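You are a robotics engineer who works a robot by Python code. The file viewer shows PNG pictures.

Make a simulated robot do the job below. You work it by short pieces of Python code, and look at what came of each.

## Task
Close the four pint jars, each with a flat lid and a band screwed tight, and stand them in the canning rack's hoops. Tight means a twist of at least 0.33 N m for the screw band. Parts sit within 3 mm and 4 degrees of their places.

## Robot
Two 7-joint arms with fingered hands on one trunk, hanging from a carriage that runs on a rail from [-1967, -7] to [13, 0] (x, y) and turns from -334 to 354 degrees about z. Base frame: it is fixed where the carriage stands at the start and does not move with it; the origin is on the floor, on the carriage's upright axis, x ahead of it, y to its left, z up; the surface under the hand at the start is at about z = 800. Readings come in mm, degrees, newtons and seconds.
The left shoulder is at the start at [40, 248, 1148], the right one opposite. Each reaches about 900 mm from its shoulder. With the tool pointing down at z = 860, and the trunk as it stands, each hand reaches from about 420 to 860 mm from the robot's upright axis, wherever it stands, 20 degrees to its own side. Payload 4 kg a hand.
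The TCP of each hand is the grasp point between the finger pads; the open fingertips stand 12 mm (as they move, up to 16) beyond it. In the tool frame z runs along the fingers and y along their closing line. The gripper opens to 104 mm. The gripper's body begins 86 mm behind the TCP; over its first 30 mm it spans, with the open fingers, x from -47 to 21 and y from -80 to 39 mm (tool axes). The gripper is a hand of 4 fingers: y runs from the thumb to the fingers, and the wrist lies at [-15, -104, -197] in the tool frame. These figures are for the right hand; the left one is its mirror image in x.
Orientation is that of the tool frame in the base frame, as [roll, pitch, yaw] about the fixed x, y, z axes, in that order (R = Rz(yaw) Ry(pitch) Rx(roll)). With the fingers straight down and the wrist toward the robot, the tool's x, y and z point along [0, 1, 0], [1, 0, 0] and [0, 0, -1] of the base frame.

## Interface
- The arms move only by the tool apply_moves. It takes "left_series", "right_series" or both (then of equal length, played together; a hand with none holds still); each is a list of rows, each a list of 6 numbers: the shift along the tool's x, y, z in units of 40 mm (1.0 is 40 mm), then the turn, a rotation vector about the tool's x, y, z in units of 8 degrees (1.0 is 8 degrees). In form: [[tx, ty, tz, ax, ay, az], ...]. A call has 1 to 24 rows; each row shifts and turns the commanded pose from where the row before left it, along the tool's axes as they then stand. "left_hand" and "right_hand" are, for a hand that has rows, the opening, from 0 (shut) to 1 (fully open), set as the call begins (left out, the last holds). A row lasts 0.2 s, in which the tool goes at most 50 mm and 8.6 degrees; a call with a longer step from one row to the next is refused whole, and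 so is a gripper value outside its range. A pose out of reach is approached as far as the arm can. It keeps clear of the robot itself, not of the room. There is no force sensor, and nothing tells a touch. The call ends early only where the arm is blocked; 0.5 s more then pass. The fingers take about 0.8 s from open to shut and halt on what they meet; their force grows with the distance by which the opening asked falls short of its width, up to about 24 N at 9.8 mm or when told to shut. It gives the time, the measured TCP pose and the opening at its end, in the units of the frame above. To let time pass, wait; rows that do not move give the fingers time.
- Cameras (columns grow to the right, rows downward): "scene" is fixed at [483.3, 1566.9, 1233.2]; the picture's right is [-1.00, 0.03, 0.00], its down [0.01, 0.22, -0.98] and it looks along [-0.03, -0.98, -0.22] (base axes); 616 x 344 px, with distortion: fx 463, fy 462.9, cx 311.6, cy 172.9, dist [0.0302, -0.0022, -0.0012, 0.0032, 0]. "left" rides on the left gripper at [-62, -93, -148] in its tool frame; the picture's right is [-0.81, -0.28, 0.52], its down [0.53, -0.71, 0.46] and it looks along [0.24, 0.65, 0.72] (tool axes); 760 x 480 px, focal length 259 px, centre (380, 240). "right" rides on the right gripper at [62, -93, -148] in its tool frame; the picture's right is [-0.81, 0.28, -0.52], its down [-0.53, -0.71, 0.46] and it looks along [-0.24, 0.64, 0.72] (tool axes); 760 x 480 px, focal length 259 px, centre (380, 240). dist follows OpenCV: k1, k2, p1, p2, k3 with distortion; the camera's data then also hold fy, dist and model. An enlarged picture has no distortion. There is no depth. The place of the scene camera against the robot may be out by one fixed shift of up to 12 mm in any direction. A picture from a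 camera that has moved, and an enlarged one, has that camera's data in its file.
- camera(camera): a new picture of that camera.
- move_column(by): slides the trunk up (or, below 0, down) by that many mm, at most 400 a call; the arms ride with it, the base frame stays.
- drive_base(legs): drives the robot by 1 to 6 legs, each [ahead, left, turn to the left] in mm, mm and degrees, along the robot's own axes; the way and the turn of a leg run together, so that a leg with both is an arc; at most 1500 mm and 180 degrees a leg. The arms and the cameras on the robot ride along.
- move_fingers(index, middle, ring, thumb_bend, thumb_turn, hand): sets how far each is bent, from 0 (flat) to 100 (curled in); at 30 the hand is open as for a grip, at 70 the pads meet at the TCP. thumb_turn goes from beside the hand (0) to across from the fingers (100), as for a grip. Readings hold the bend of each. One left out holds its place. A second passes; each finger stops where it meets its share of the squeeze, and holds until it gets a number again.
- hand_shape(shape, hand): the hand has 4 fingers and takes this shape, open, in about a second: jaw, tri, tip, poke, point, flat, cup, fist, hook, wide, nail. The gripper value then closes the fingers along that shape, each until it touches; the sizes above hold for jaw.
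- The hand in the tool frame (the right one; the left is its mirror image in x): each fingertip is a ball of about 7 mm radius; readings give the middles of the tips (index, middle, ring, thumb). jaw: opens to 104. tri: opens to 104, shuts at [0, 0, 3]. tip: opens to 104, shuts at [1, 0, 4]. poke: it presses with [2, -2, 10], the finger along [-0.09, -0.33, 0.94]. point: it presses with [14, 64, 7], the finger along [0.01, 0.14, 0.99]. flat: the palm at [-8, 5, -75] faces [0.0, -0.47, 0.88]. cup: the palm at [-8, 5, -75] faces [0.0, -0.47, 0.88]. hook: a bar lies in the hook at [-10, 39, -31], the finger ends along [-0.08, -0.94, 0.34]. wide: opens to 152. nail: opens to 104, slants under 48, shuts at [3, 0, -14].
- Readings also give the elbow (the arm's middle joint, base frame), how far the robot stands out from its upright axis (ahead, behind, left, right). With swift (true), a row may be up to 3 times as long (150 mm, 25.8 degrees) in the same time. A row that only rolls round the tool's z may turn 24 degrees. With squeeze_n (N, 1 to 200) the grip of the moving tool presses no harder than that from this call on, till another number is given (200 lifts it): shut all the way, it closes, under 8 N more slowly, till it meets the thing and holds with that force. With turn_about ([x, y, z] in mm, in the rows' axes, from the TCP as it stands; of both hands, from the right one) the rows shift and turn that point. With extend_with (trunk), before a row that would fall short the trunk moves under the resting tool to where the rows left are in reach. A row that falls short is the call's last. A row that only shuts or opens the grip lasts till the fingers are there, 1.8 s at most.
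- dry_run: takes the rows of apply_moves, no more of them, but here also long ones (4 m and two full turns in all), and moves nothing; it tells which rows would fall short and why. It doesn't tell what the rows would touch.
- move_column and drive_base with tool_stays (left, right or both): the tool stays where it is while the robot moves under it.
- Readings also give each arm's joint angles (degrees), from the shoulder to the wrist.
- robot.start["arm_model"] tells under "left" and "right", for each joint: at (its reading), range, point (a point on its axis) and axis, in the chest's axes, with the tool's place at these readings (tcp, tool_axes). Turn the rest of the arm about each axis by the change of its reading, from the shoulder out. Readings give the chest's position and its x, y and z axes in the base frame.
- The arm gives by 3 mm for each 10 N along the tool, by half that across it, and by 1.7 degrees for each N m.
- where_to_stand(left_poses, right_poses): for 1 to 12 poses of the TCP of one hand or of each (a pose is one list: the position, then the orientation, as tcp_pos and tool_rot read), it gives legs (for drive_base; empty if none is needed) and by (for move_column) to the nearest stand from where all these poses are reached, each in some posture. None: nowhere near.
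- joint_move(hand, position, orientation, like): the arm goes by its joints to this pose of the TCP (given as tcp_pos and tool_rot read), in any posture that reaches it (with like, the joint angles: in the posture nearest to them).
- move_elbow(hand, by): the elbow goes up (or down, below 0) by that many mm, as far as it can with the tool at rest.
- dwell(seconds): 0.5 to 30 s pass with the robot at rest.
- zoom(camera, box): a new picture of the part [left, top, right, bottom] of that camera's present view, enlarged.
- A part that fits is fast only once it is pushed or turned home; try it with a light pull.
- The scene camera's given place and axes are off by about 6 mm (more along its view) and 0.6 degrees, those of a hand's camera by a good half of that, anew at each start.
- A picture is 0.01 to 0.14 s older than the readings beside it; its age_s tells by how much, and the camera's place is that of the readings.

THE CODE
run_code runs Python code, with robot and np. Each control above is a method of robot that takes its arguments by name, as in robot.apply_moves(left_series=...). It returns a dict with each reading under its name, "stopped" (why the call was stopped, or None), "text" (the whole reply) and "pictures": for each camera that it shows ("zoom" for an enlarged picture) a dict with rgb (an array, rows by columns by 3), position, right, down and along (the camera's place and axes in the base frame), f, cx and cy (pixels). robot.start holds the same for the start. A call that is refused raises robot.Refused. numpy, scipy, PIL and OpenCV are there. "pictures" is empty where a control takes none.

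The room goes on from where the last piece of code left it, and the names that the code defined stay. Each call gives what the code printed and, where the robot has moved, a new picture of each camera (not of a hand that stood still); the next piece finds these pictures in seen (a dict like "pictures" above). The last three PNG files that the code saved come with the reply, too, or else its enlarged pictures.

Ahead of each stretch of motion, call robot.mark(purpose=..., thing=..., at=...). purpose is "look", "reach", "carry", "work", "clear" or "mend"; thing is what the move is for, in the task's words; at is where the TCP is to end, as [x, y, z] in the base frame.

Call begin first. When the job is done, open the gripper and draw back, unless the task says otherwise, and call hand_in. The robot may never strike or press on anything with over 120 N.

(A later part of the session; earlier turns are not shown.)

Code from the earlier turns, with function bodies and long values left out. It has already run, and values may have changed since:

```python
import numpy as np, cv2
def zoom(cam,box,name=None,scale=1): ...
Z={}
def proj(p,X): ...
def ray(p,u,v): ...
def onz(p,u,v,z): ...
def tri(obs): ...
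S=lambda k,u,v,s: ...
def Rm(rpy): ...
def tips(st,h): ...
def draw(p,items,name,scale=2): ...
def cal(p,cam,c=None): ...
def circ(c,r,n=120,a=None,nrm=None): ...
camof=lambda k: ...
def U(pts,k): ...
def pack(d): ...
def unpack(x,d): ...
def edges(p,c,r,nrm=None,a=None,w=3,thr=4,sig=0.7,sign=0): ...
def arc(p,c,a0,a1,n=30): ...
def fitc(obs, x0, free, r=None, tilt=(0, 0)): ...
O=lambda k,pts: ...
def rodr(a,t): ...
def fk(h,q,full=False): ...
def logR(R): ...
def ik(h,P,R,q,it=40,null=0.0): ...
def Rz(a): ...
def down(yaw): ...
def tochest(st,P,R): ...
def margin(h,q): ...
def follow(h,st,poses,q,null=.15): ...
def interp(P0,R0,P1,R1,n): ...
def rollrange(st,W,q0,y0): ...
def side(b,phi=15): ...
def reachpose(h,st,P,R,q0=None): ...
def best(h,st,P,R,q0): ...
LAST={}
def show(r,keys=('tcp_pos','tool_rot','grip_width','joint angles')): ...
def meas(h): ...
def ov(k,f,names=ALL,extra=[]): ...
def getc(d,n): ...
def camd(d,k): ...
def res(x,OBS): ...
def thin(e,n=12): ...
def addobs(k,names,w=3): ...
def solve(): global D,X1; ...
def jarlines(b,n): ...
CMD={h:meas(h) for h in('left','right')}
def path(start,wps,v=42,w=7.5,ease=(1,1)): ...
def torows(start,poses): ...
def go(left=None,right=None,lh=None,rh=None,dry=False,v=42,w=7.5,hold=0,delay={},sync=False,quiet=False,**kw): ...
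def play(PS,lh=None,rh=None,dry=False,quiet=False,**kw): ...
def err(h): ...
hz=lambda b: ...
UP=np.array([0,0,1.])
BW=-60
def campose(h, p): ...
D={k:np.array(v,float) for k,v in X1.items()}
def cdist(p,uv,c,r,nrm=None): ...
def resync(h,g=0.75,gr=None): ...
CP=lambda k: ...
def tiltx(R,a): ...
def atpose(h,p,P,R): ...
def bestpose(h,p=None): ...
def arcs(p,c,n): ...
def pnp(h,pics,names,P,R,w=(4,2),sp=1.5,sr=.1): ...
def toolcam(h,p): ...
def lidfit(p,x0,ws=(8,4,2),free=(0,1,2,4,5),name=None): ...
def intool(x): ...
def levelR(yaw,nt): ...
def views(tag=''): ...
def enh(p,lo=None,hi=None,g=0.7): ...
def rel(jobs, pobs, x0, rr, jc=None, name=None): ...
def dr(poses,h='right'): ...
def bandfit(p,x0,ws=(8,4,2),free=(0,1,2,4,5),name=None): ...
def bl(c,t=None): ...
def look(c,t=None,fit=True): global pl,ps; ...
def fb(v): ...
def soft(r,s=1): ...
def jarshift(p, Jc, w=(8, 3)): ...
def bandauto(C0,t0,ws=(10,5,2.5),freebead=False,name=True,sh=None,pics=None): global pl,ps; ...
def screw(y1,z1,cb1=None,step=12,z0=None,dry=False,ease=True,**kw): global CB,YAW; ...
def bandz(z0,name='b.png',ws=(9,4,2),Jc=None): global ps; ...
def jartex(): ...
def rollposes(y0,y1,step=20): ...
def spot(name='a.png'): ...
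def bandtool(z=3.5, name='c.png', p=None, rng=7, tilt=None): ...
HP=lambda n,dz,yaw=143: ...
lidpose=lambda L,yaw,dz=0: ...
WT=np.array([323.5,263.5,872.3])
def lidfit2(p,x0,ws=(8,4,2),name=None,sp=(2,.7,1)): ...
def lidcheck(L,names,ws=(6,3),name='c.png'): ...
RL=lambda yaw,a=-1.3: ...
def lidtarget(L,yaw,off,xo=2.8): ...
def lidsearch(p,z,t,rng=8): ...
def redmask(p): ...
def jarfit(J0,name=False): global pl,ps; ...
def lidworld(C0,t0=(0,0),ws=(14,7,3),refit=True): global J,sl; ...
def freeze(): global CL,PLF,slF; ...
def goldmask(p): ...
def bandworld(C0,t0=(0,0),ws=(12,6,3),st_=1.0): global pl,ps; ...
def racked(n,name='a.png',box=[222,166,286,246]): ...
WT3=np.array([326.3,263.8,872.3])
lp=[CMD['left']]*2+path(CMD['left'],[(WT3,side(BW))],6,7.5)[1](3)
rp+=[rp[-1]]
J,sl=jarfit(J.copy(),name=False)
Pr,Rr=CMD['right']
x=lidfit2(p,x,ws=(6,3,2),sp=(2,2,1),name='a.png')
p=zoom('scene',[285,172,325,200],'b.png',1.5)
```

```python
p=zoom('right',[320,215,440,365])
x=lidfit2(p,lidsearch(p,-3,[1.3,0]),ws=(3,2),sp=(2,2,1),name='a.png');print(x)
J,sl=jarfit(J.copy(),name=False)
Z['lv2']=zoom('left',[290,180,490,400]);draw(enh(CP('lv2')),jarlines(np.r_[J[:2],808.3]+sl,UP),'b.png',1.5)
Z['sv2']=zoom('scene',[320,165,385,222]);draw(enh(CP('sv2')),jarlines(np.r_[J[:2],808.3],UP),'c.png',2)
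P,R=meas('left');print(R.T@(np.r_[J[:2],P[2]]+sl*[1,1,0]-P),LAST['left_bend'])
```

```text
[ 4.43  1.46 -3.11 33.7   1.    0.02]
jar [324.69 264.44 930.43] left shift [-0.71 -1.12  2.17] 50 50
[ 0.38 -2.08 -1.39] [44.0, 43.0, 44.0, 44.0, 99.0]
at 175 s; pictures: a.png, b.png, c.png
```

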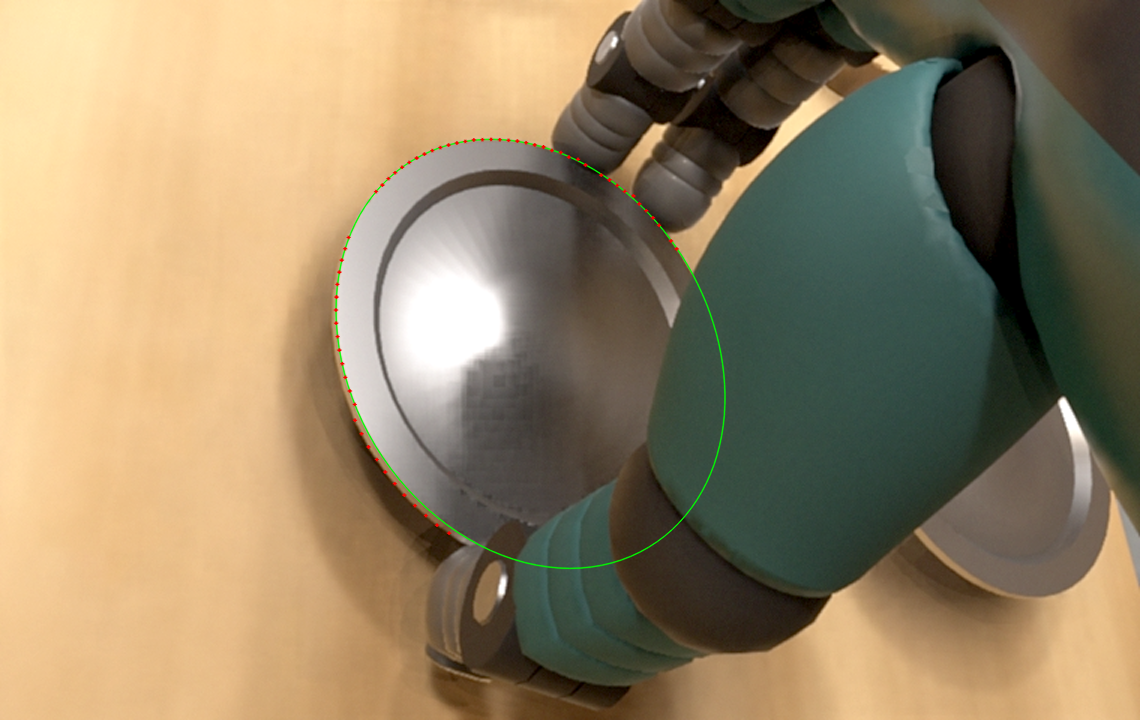

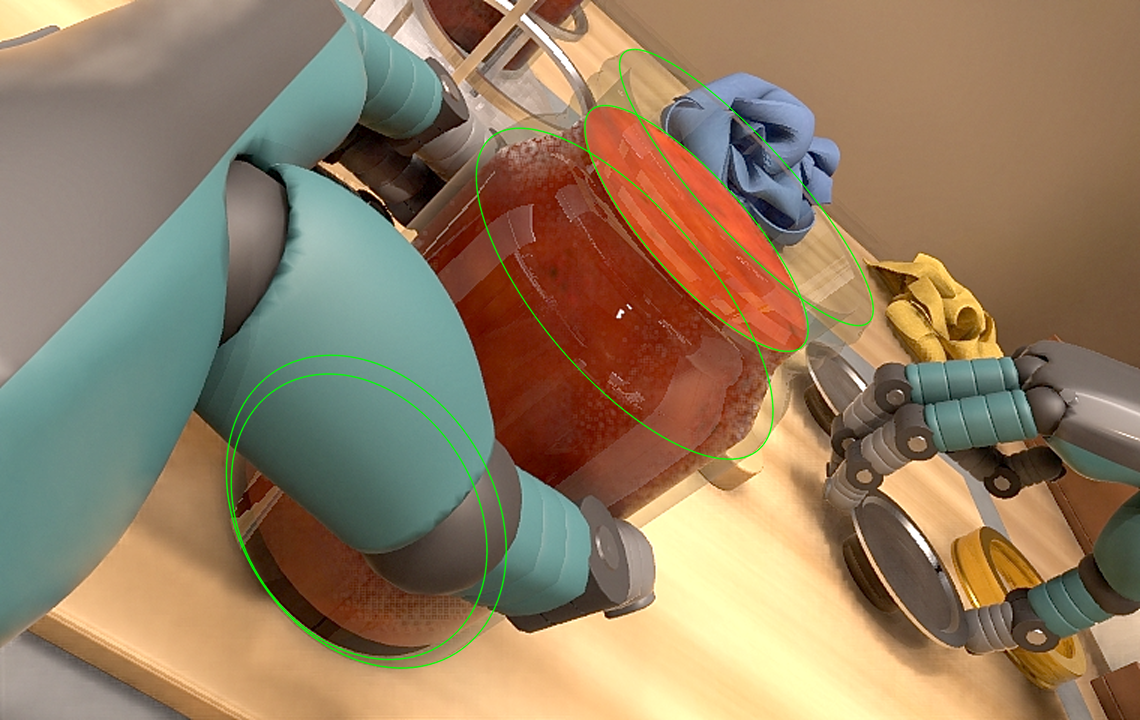

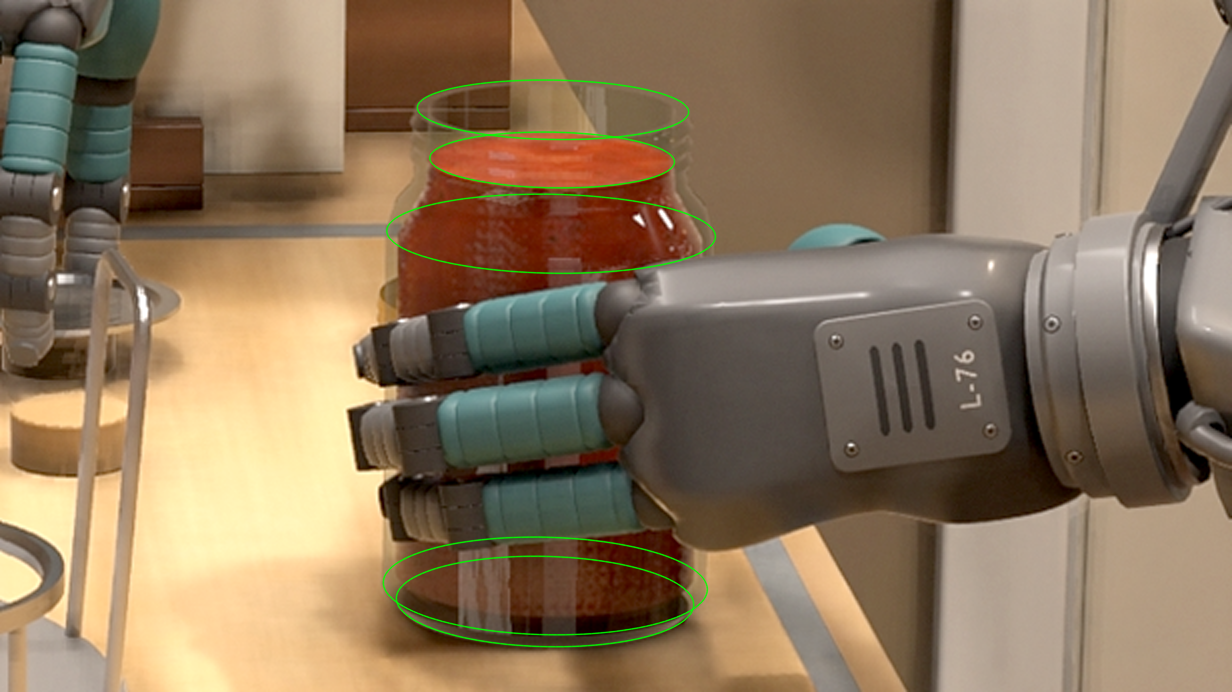

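```python
robot.mark(purpose='carry',thing='flat lid to jar 3',at=list(J+4*UP))
Pr,Rr=CMD['right']
go(right=[(Pr+14*UP,Rr)],v=8)
p=zoom('right',[320,215,440,365])
x=lidfit2(p,x,ws=(4,3,2),sp=(2,2,1),name='a.png');print(x,LAST['right_fingertips'])
```

```text
t 176.5 stopped None chest [-0.1, 0.1, 1216.8] [-4.5, -2.4, 24.5]
  left [326.5, 263.2, 870.7] [-179.3, 74.8, 120.6] 68.7 [-2.0, 60.6, -43.3, 119.1, 57.9, 5.9, 63.2]
  right [440.6, 38.5, 843.8] [178.6, 0.2, 160.0] 63.6 [72.9, 65.1, -103.8, 127.1, -136.9, 37.5, -144.6]
  err right [ 0.2 -1.1  0.5] [ 0.03 -0.22  0.  ]
[ 4.4   1.37 -3.36 33.7   0.95  0.02] [[7.6, 37.5, 3.5], [-9.1, 38.3, 3.7], [-24.6, -6.3, -57.0], [0.2, -41.1, 2.0]]
at 176 s; pictures: scene, right, a.png
```

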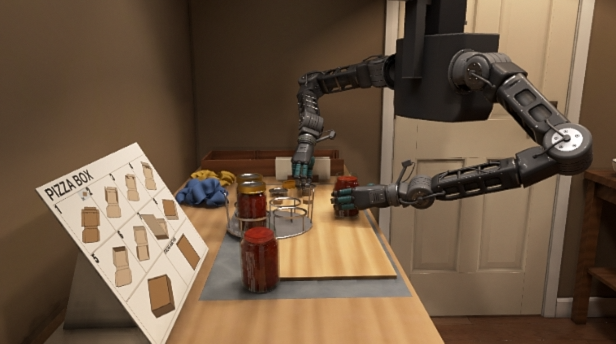

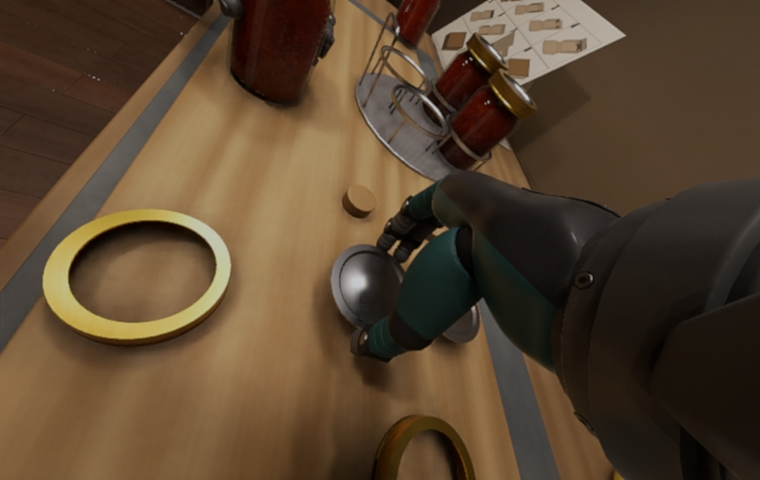

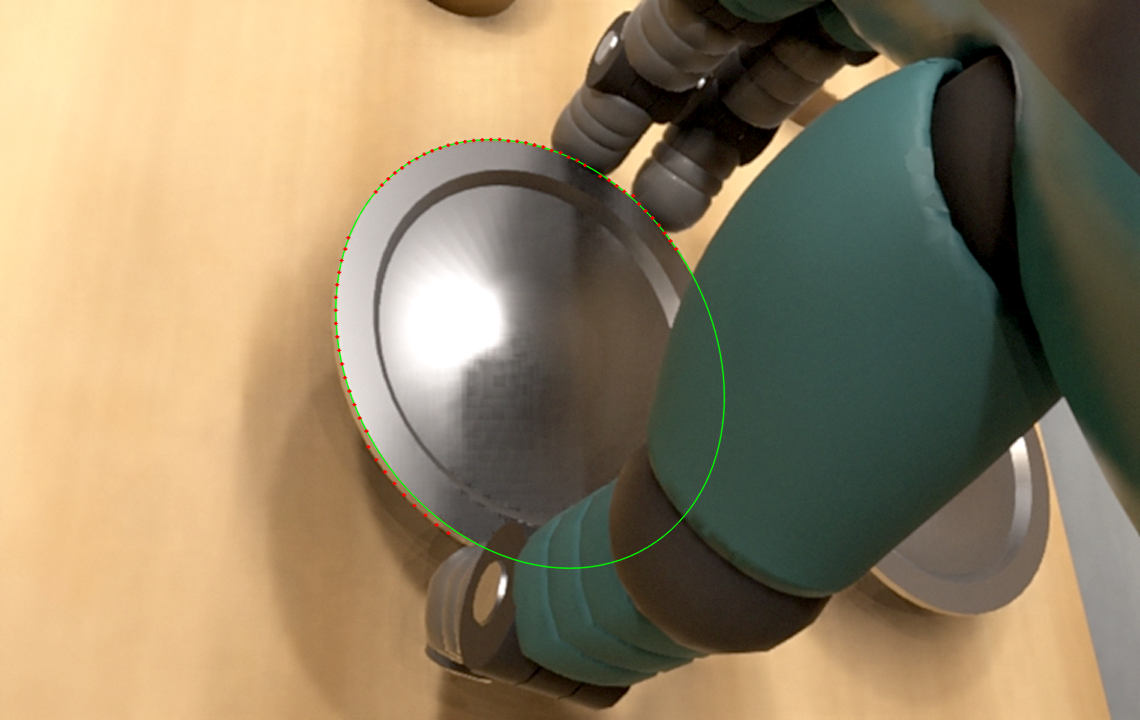

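```python
ct=np.array([4.45,-1.4,3.2]);RLID=RL(150,-1.0)
Ph=J+11*UP-RLID@ct
go(right=[(np.r_[420,85,905.],RL(158,-1.2)),(np.r_[365,190,962.],RL(153,-1.1)),(Ph+[4,-8,18],RLID),(Ph,RLID,12)],v=34)
vl=lidworld(J+11*UP)
```

```text
t 179.1 stopped None chest [-0.2, 0.5, 1220.2] [-4.5, -2.3, 24.5]
  left [326.5, 263.2, 870.7] [-179.3, 74.8, 120.6] 68.7 [-1.6, 60.5, -43.9, 118.6, 57.7, 6.2, 63.4]
  right [327.3, 262.1, 946.1] [179.0, 0.2, 149.8] 62.7 [79.5, 18.9, -94.0, 117.0, -137.6, 72.7, -110.3]
  err right [-1.9 -1.3  1.4] [-0.1  -0.17 -0.2 ]
jar [324.9  264.5  930.43] left shift [-1.03 -1.09  2.13] 50 50
lid-jar [-0.42 -0.54 10.92] tilt [0.97 0.32]
at 179 s; pictures: scene, right, a.png, b.png
```

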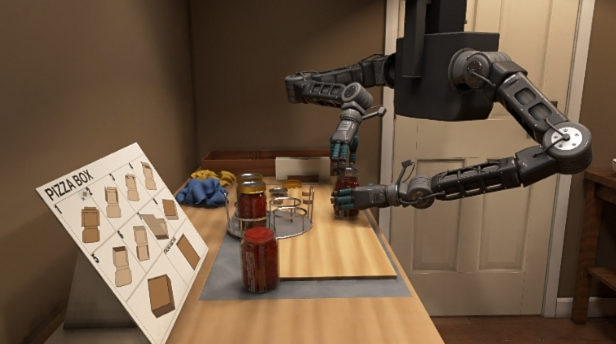

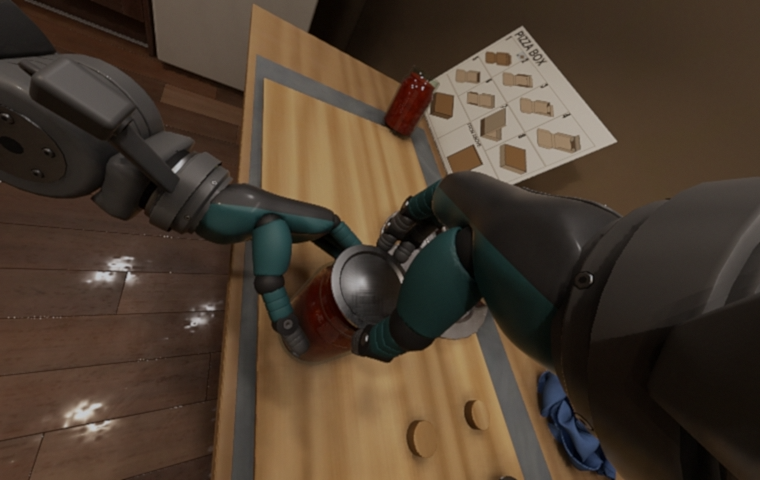

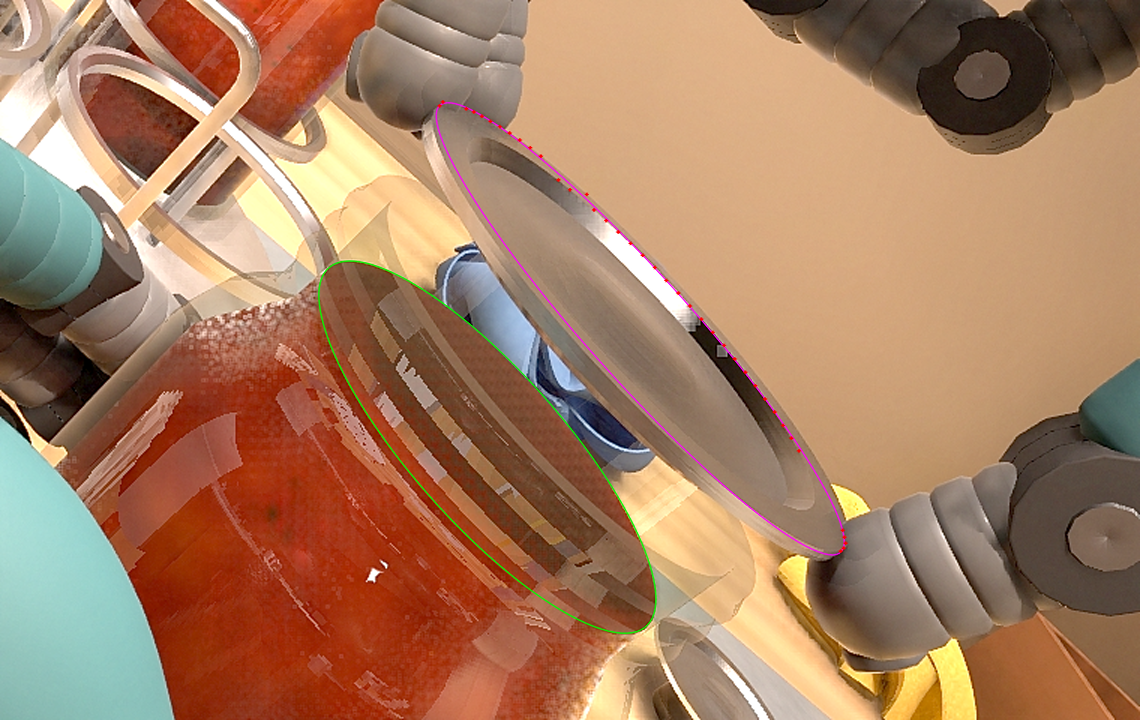

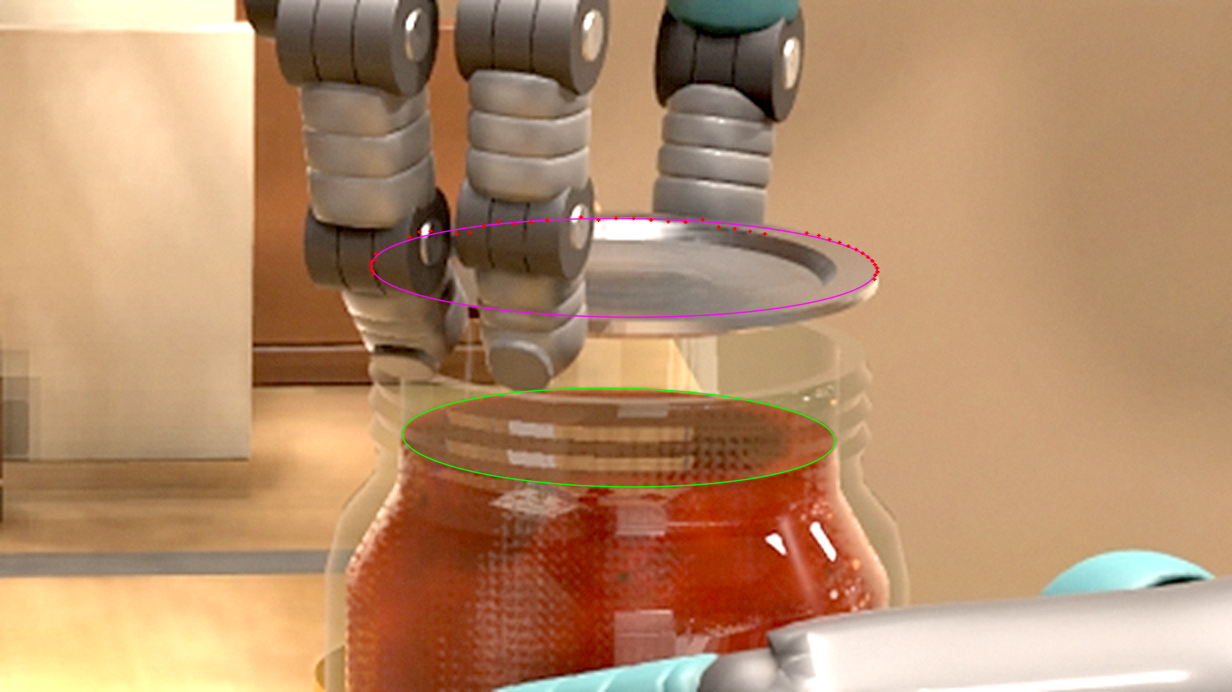

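```python
Pr,Rr=CMD['right']
go(right=[(Pr+[0.42,0.54,-4],Rr),(Pr+[0.42,0.54,-9.6],Rr)],v=4)
vl=lidworld(J+1.3*UP,ws=(8,4,2))
```

```text
t 180.2 stopped None chest [-0.2, 0.5, 1220.2] [-4.5, -2.4, 24.5]
  left [326.6, 263.2, 870.7] [-179.3, 74.8, 120.6] 68.7 [-1.6, 60.5, -43.9, 118.6, 57.7, 6.2, 63.4]
  right [328.5, 264.6, 936.9] [179.0, 0.2, 149.8] 63.2 [78.8, 18.7, -94.8, 116.4, -138.7, 71.9, -110.0]
  err right [-1.1  0.7  1.8] [-0.1  -0.17 -0.2 ]
jar [324.61 264.71 930.22] left shift [-0.9 -1.2  2.4] 20 35
lid-jar [-0.57 -0.42  1.34] tilt [1.87 0.92]
at 180 s; pictures: scene, right, a.png, b.png
```

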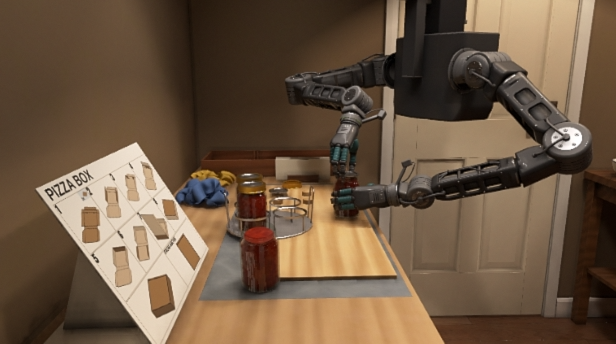

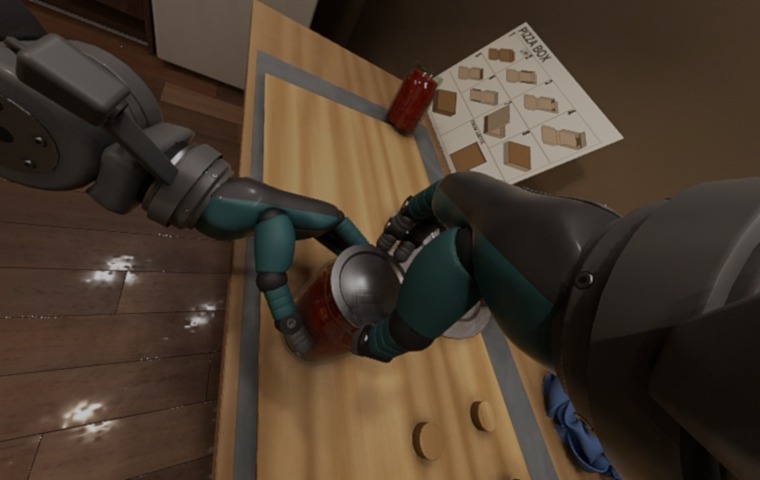

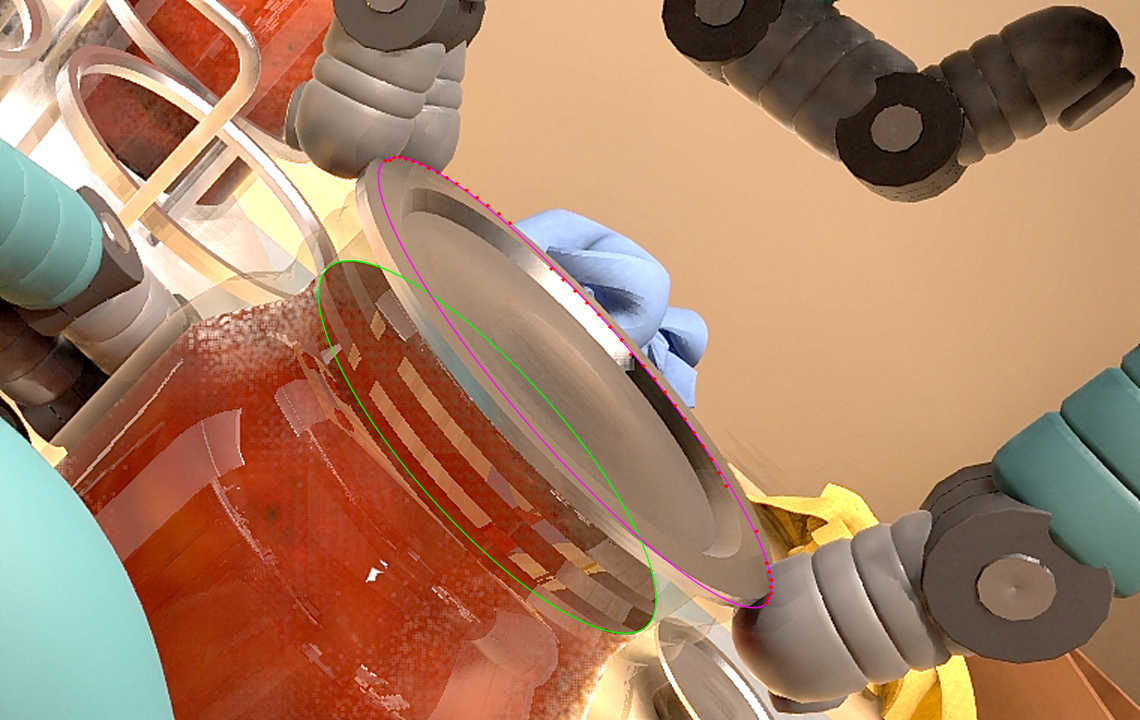

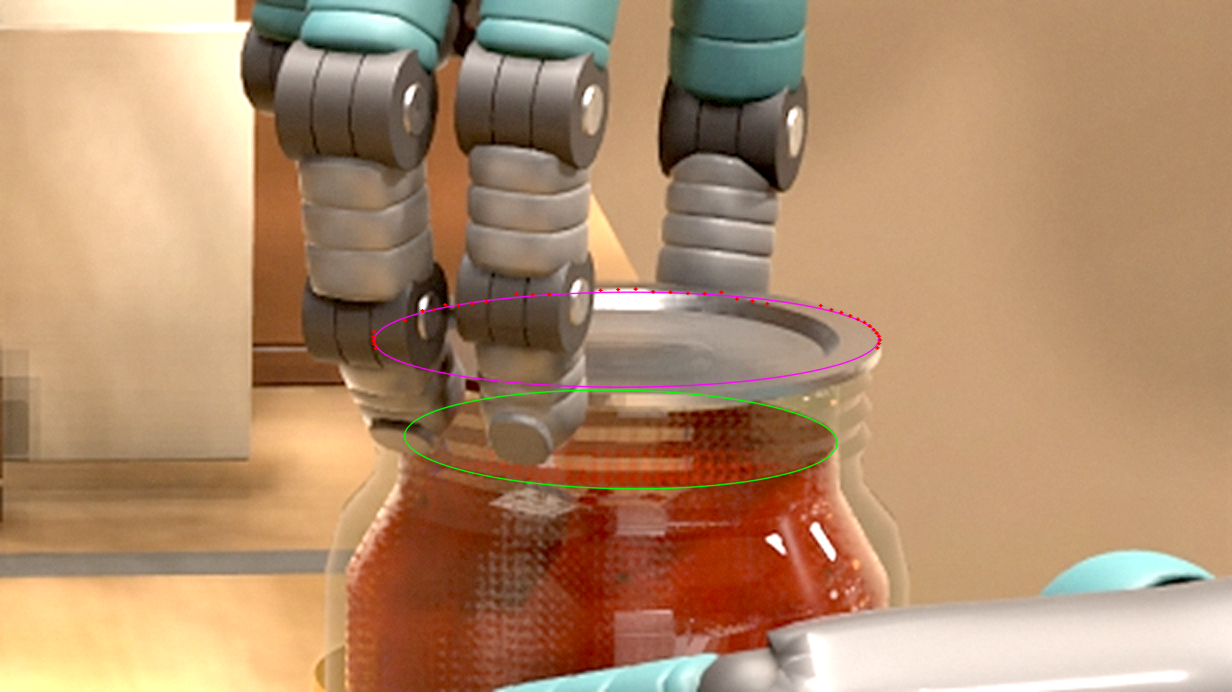

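```python
J=np.array([324.85,264.5,930.43]);sl=np.array([-1.0,-1.1,2.13])
Pr,Rr=CMD['right']
go(right=[(Pr+[0.9,0.2,0],Rr)],v=4)
Z['lv']=zoom('left',[370,160,520,305]);Z['sv']=zoom('scene',[320,158,374,190]);pl,ps=CP('lv'),CP('sv')
vl=lidworld(J+1.3*UP,ws=(8,4,2),refit=False)
```

```text
t 180.7 stopped None chest [-0.2, 0.4, 1220.2] [-4.5, -2.4, 24.5]
  left [326.6, 263.2, 870.7] [-179.3, 74.8, 120.6] 68.7 [-1.6, 60.5, -43.9, 118.6, 57.7, 6.2, 63.4]
  right [329.3, 263.9, 935.4] [179.0, 0.2, 149.8] 63.2 [78.8, 18.9, -94.8, 116.3, -138.6, 71.7, -110.2]
  err right [-1.2 -0.2  0.3] [-0.1  -0.17 -0.2 ]
lid-jar [ 0.96 -0.15  1.26] tilt [1.35 0.89]
at 181 s; pictures: scene, a.png, b.png
```

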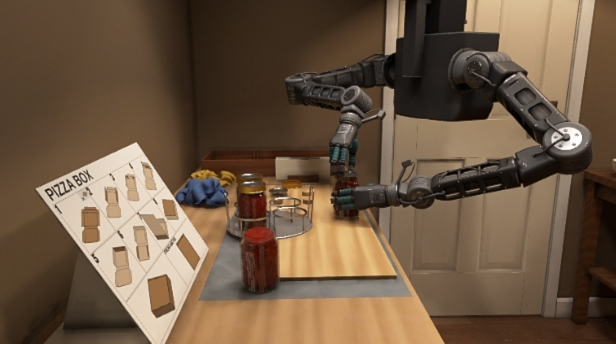

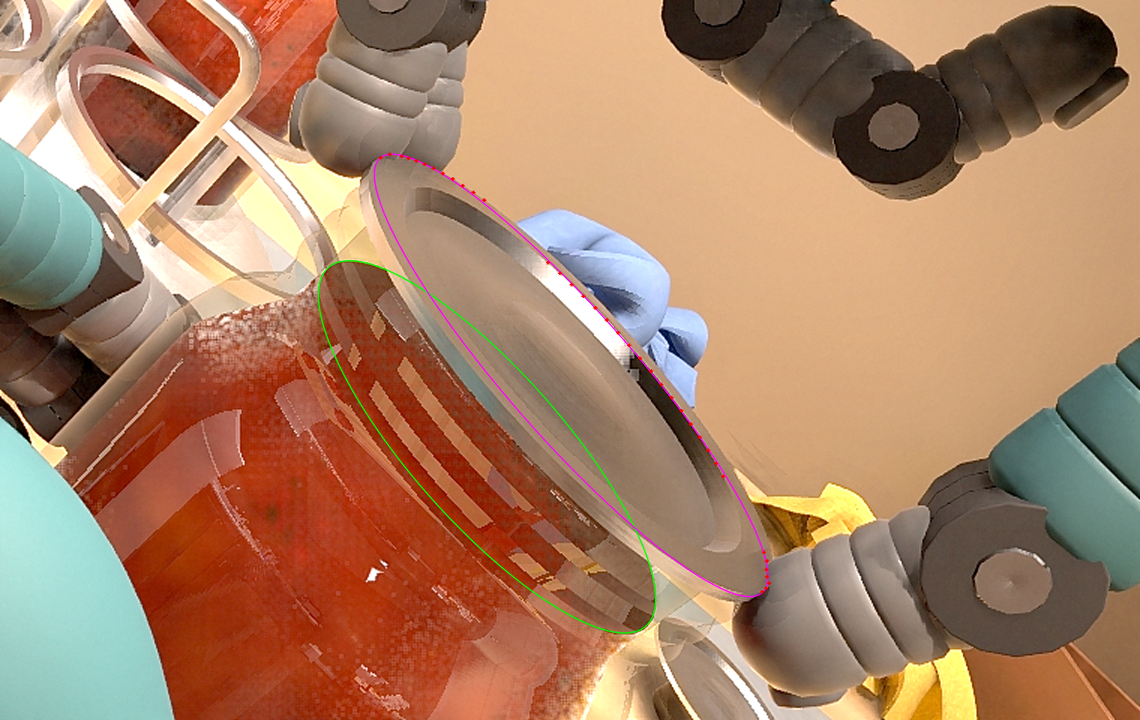

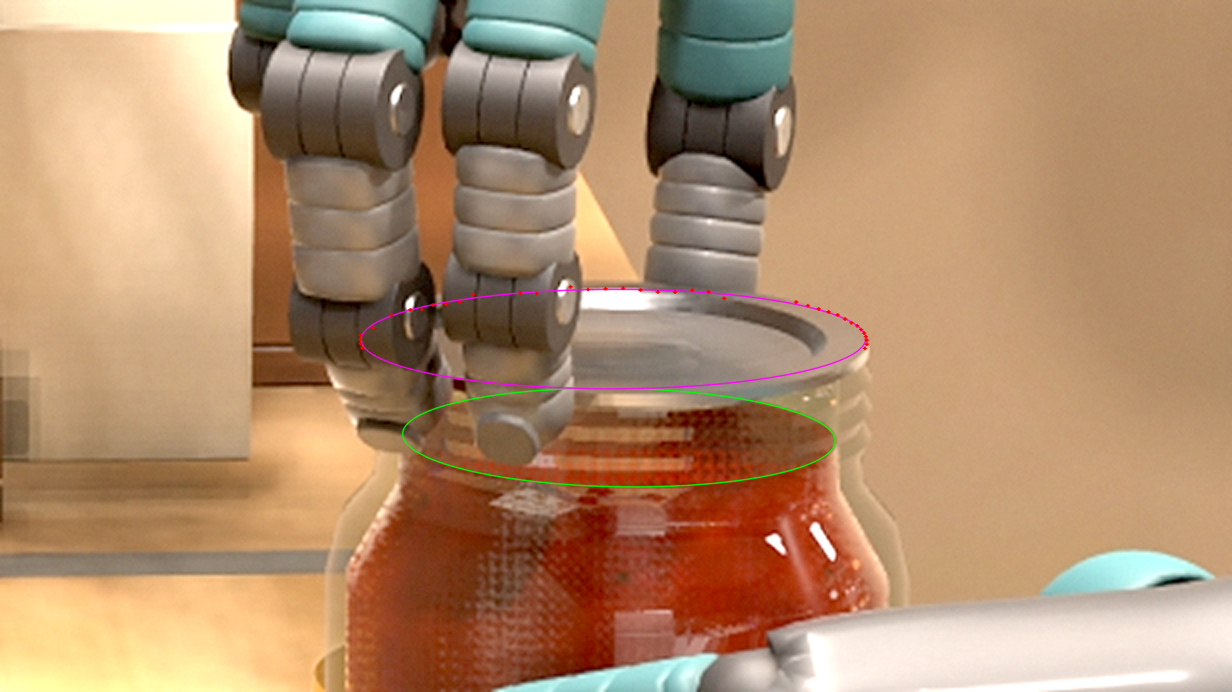

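```python
Pr,Rr=CMD['right']
go(right=[(Pr+[-0.7,0.1,0],Rr)],v=4)
Z['lv']=zoom('left',[370,160,520,305]);Z['sv']=zoom('scene',[320,158,374,190]);pl,ps=CP('lv'),CP('sv')
vl=lidworld(J+1.3*UP,ws=(8,4,2),refit=False)
```

```text
t 181.2 stopped None chest [-0.2, 0.4, 1220.2] [-4.5, -2.4, 24.5]
  left [326.6, 263.2, 870.7] [-179.3, 74.8, 120.6] 68.7 [-1.6, 60.5, -43.9, 118.6, 57.7, 6.2, 63.4]
  right [329.2, 264.4, 936.3] [179.0, 0.2, 149.8] 63.2 [78.8, 18.7, -94.8, 116.2, -138.7, 71.8, -110.1]
  err right [-0.6  0.2  1.2] [-0.1  -0.17 -0.2 ]
lid-jar [0.12 0.41 1.57] tilt [-0.26 -0.23]
at 181 s; pictures: scene, a.png, b.png
```

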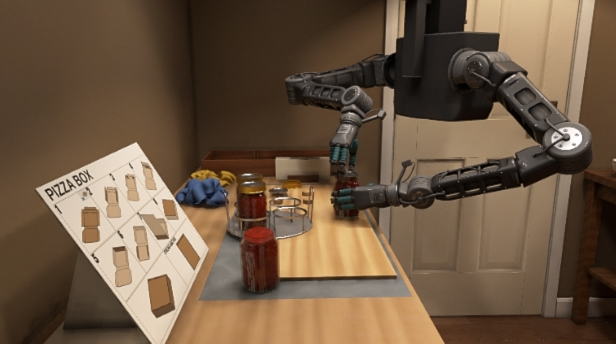

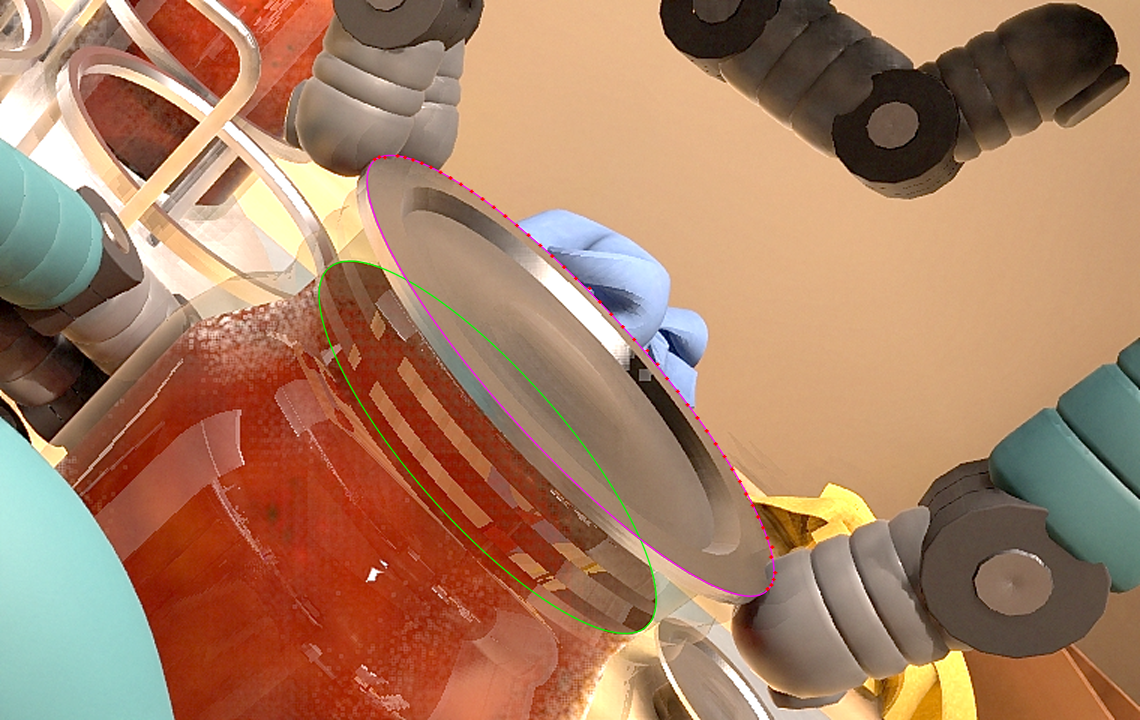

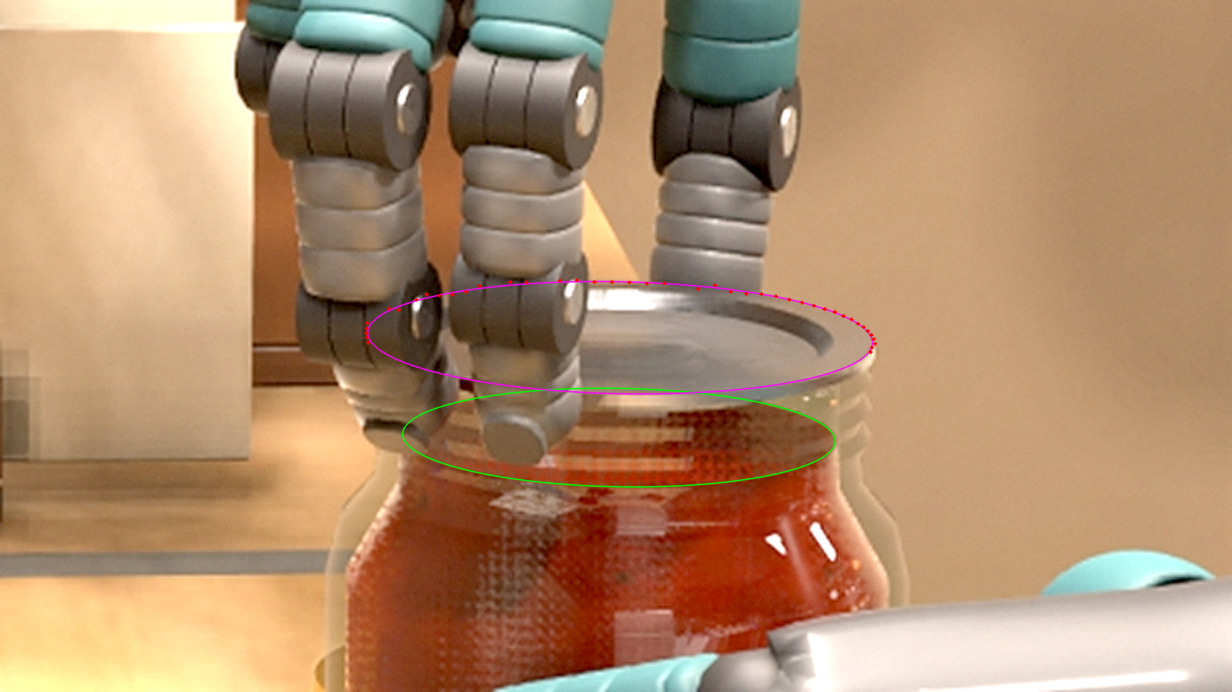

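```python
robot.mark(purpose='reach',thing='screw band for jar 3',at=[310,32,822.5])
Pr,Rr=CMD['right'];B=D['B4'].copy()
PB=B-down(180)@[1.0,0,0]-[0.7,1.3,1.3]
wr=[(Pr+[0,0,22],Rr,14),(np.r_[322,190,968.],down(160)),(np.r_[312,70,900.],down(175)),(PB+[0,1,28],down(180)),(PB,down(180),14)]
n,f=path(CMD['right'],wr,36,7.5);rp=[CMD['right']]*4+f(n)
play({'right':rp},dry=True)
print(np.array([p[0] for p in rp]).round(0))
```

```text
right 16 rows: every row is in reach
right fingertips at the last pose, as now bent (base frame): [[302.0, 69.0, 820.0], [319.0, 69.0, 820.0], [335.0, 24.0, 880.0], [311.0, -10.0, 821.0]]
[[330. 264. 935.]
 [330. 264. 935.]
 [330. 264. 935.]
 [330. 264. 935.]
 [330. 264. 943.]
 [330. 264. 955.]
 [328. 244. 963.]
 [323. 197. 968.]
 [319. 159. 962.]
 [316. 123. 943.]
 [313.  89. 917.]
 [311.  59. 889.]
 [310.  34. 855.]
 [310.  32. 835.]
 [310.  32. 825.]
 [310.  32. 822.]]
at 181 s; pictures: scene
```

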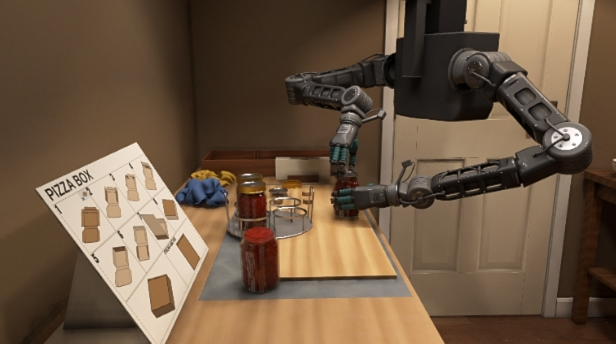

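```python
play({'right':rp},rh=0.86)
Z['lv']=zoom('left',[370,160,520,305]);Z['sv']=zoom('scene',[320,158,374,190]);pl,ps=CP('lv'),CP('sv')
vl=lidworld(J+1.1*UP,refit=False,ws=(8,4,2));freeze()
xb=bandtool(z=2.3,rng=5)
```

```text
t 185.3 stopped None chest [-0.1, 0.6, 1220.2] [-4.5, -2.4, 24.5]
  left [326.7, 263.4, 870.7] [-179.3, 74.8, 120.6] 68.7 [-1.6, 60.5, -43.9, 118.6, 57.7, 6.2, 63.4]
  right [307.9, 30.9, 823.7] [179.9, 0.2, 179.9] 89.4 [68.1, 63.5, -110.5, 137.8, -145.1, 37.7, -152.4]
  err right [-2.3 -0.7  1.2] [ 0.1 -0.2 -0.1]
lid-jar [0.22 1.11 1.3 ] tilt [0.08 0.03]
band in tool (x,y,up) 0.57 -0.53 2.3
at 185 s; pictures: scene, right, a.png, b.png, c.png
```

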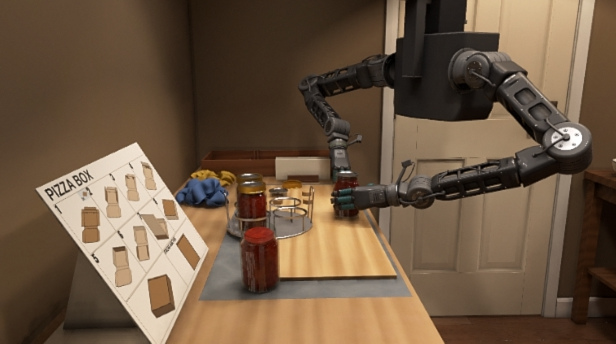

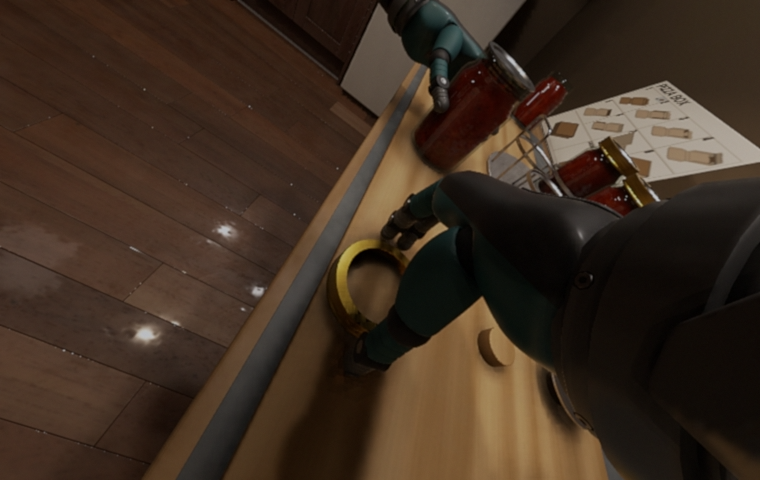

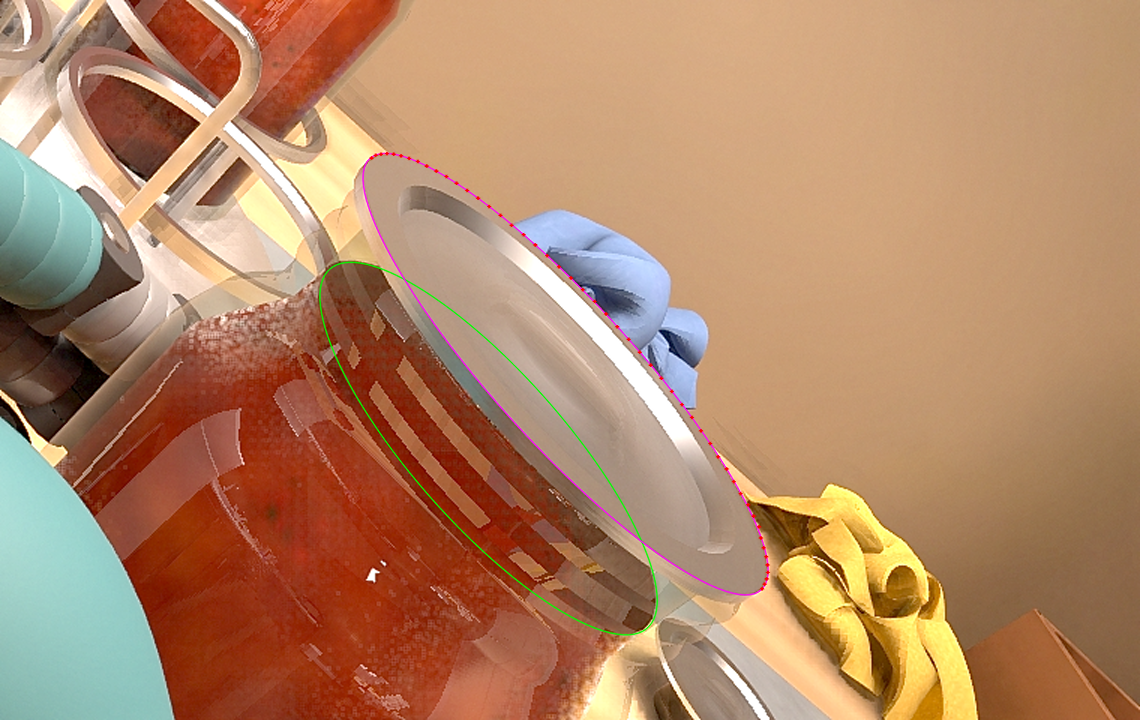

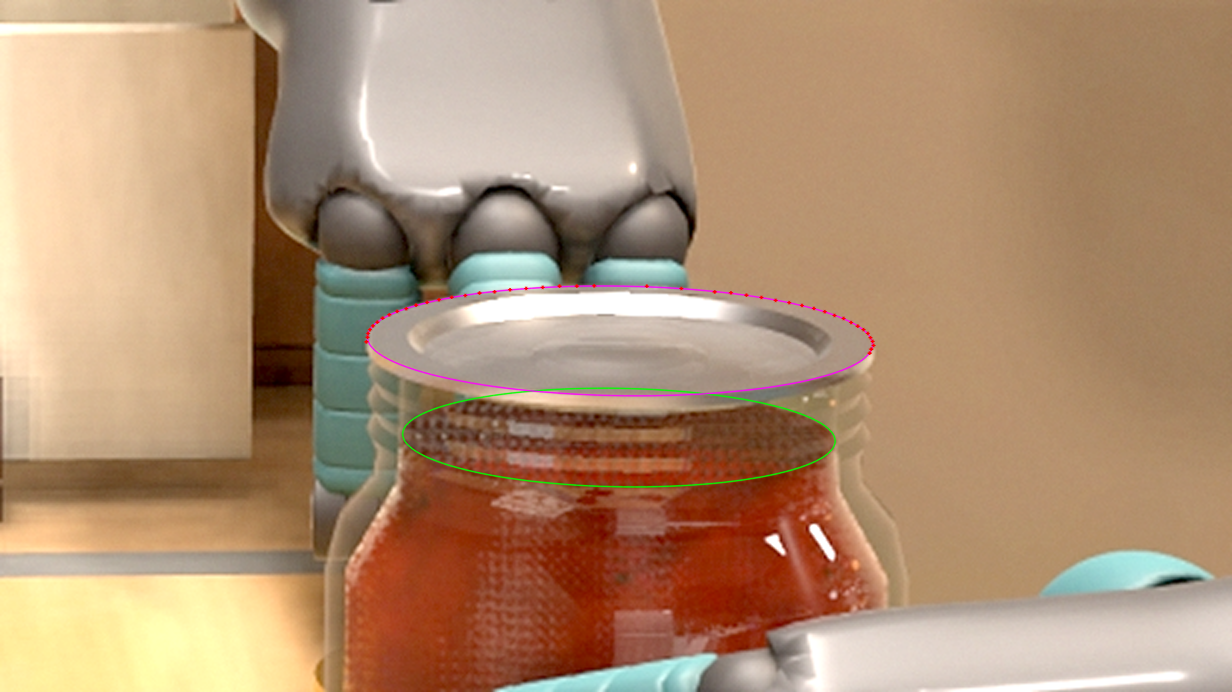

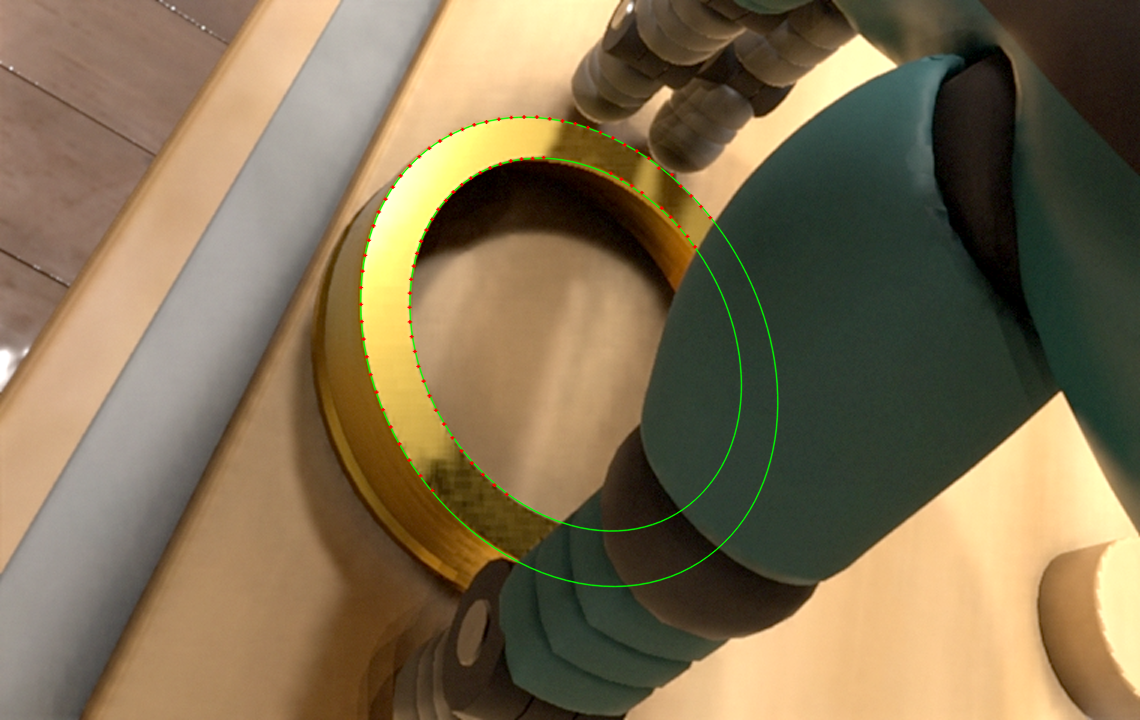

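```python
go(right=[CMD['right']],rh=0.0,squeeze_n=16,hold=4)
xb=bandtool(z=2.3,rng=3);print(LAST['right_fingertips'])
p=zoom('right',[320,215,440,365]);xf=bandfit(p,xb,ws=(3,2),free=(0,1,2,4,5),name=None);print(xf)
```

```text
t 187.4 stopped None chest [-0.1, 0.6, 1220.2] [-4.5, -2.4, 24.5]
  left [326.7, 263.4, 870.7] [-179.3, 74.8, 120.6] 68.7 [-1.6, 60.5, -43.9, 118.6, 57.7, 6.2, 63.4]
  right [308.1, 31.0, 823.9] [179.9, 0.2, 179.9] 65.6 [68.1, 63.6, -110.5, 137.8, -145.1, 37.7, -152.4]
  err right [-2.1 -0.6  1.4] [ 0.1 -0.2 -0.1]
band in tool (x,y,up) 0.48 -3.2 2.3
[[9.2, 37.9, 3.8], [-9.5, 38.3, 4.0], [-25.2, -5.9, -63.2], [0.0, -44.4, 3.0]]
[ 0.48  3.32  2.65 36.2  -0.01  0.45]
at 187 s; pictures: scene, right, c.png
```

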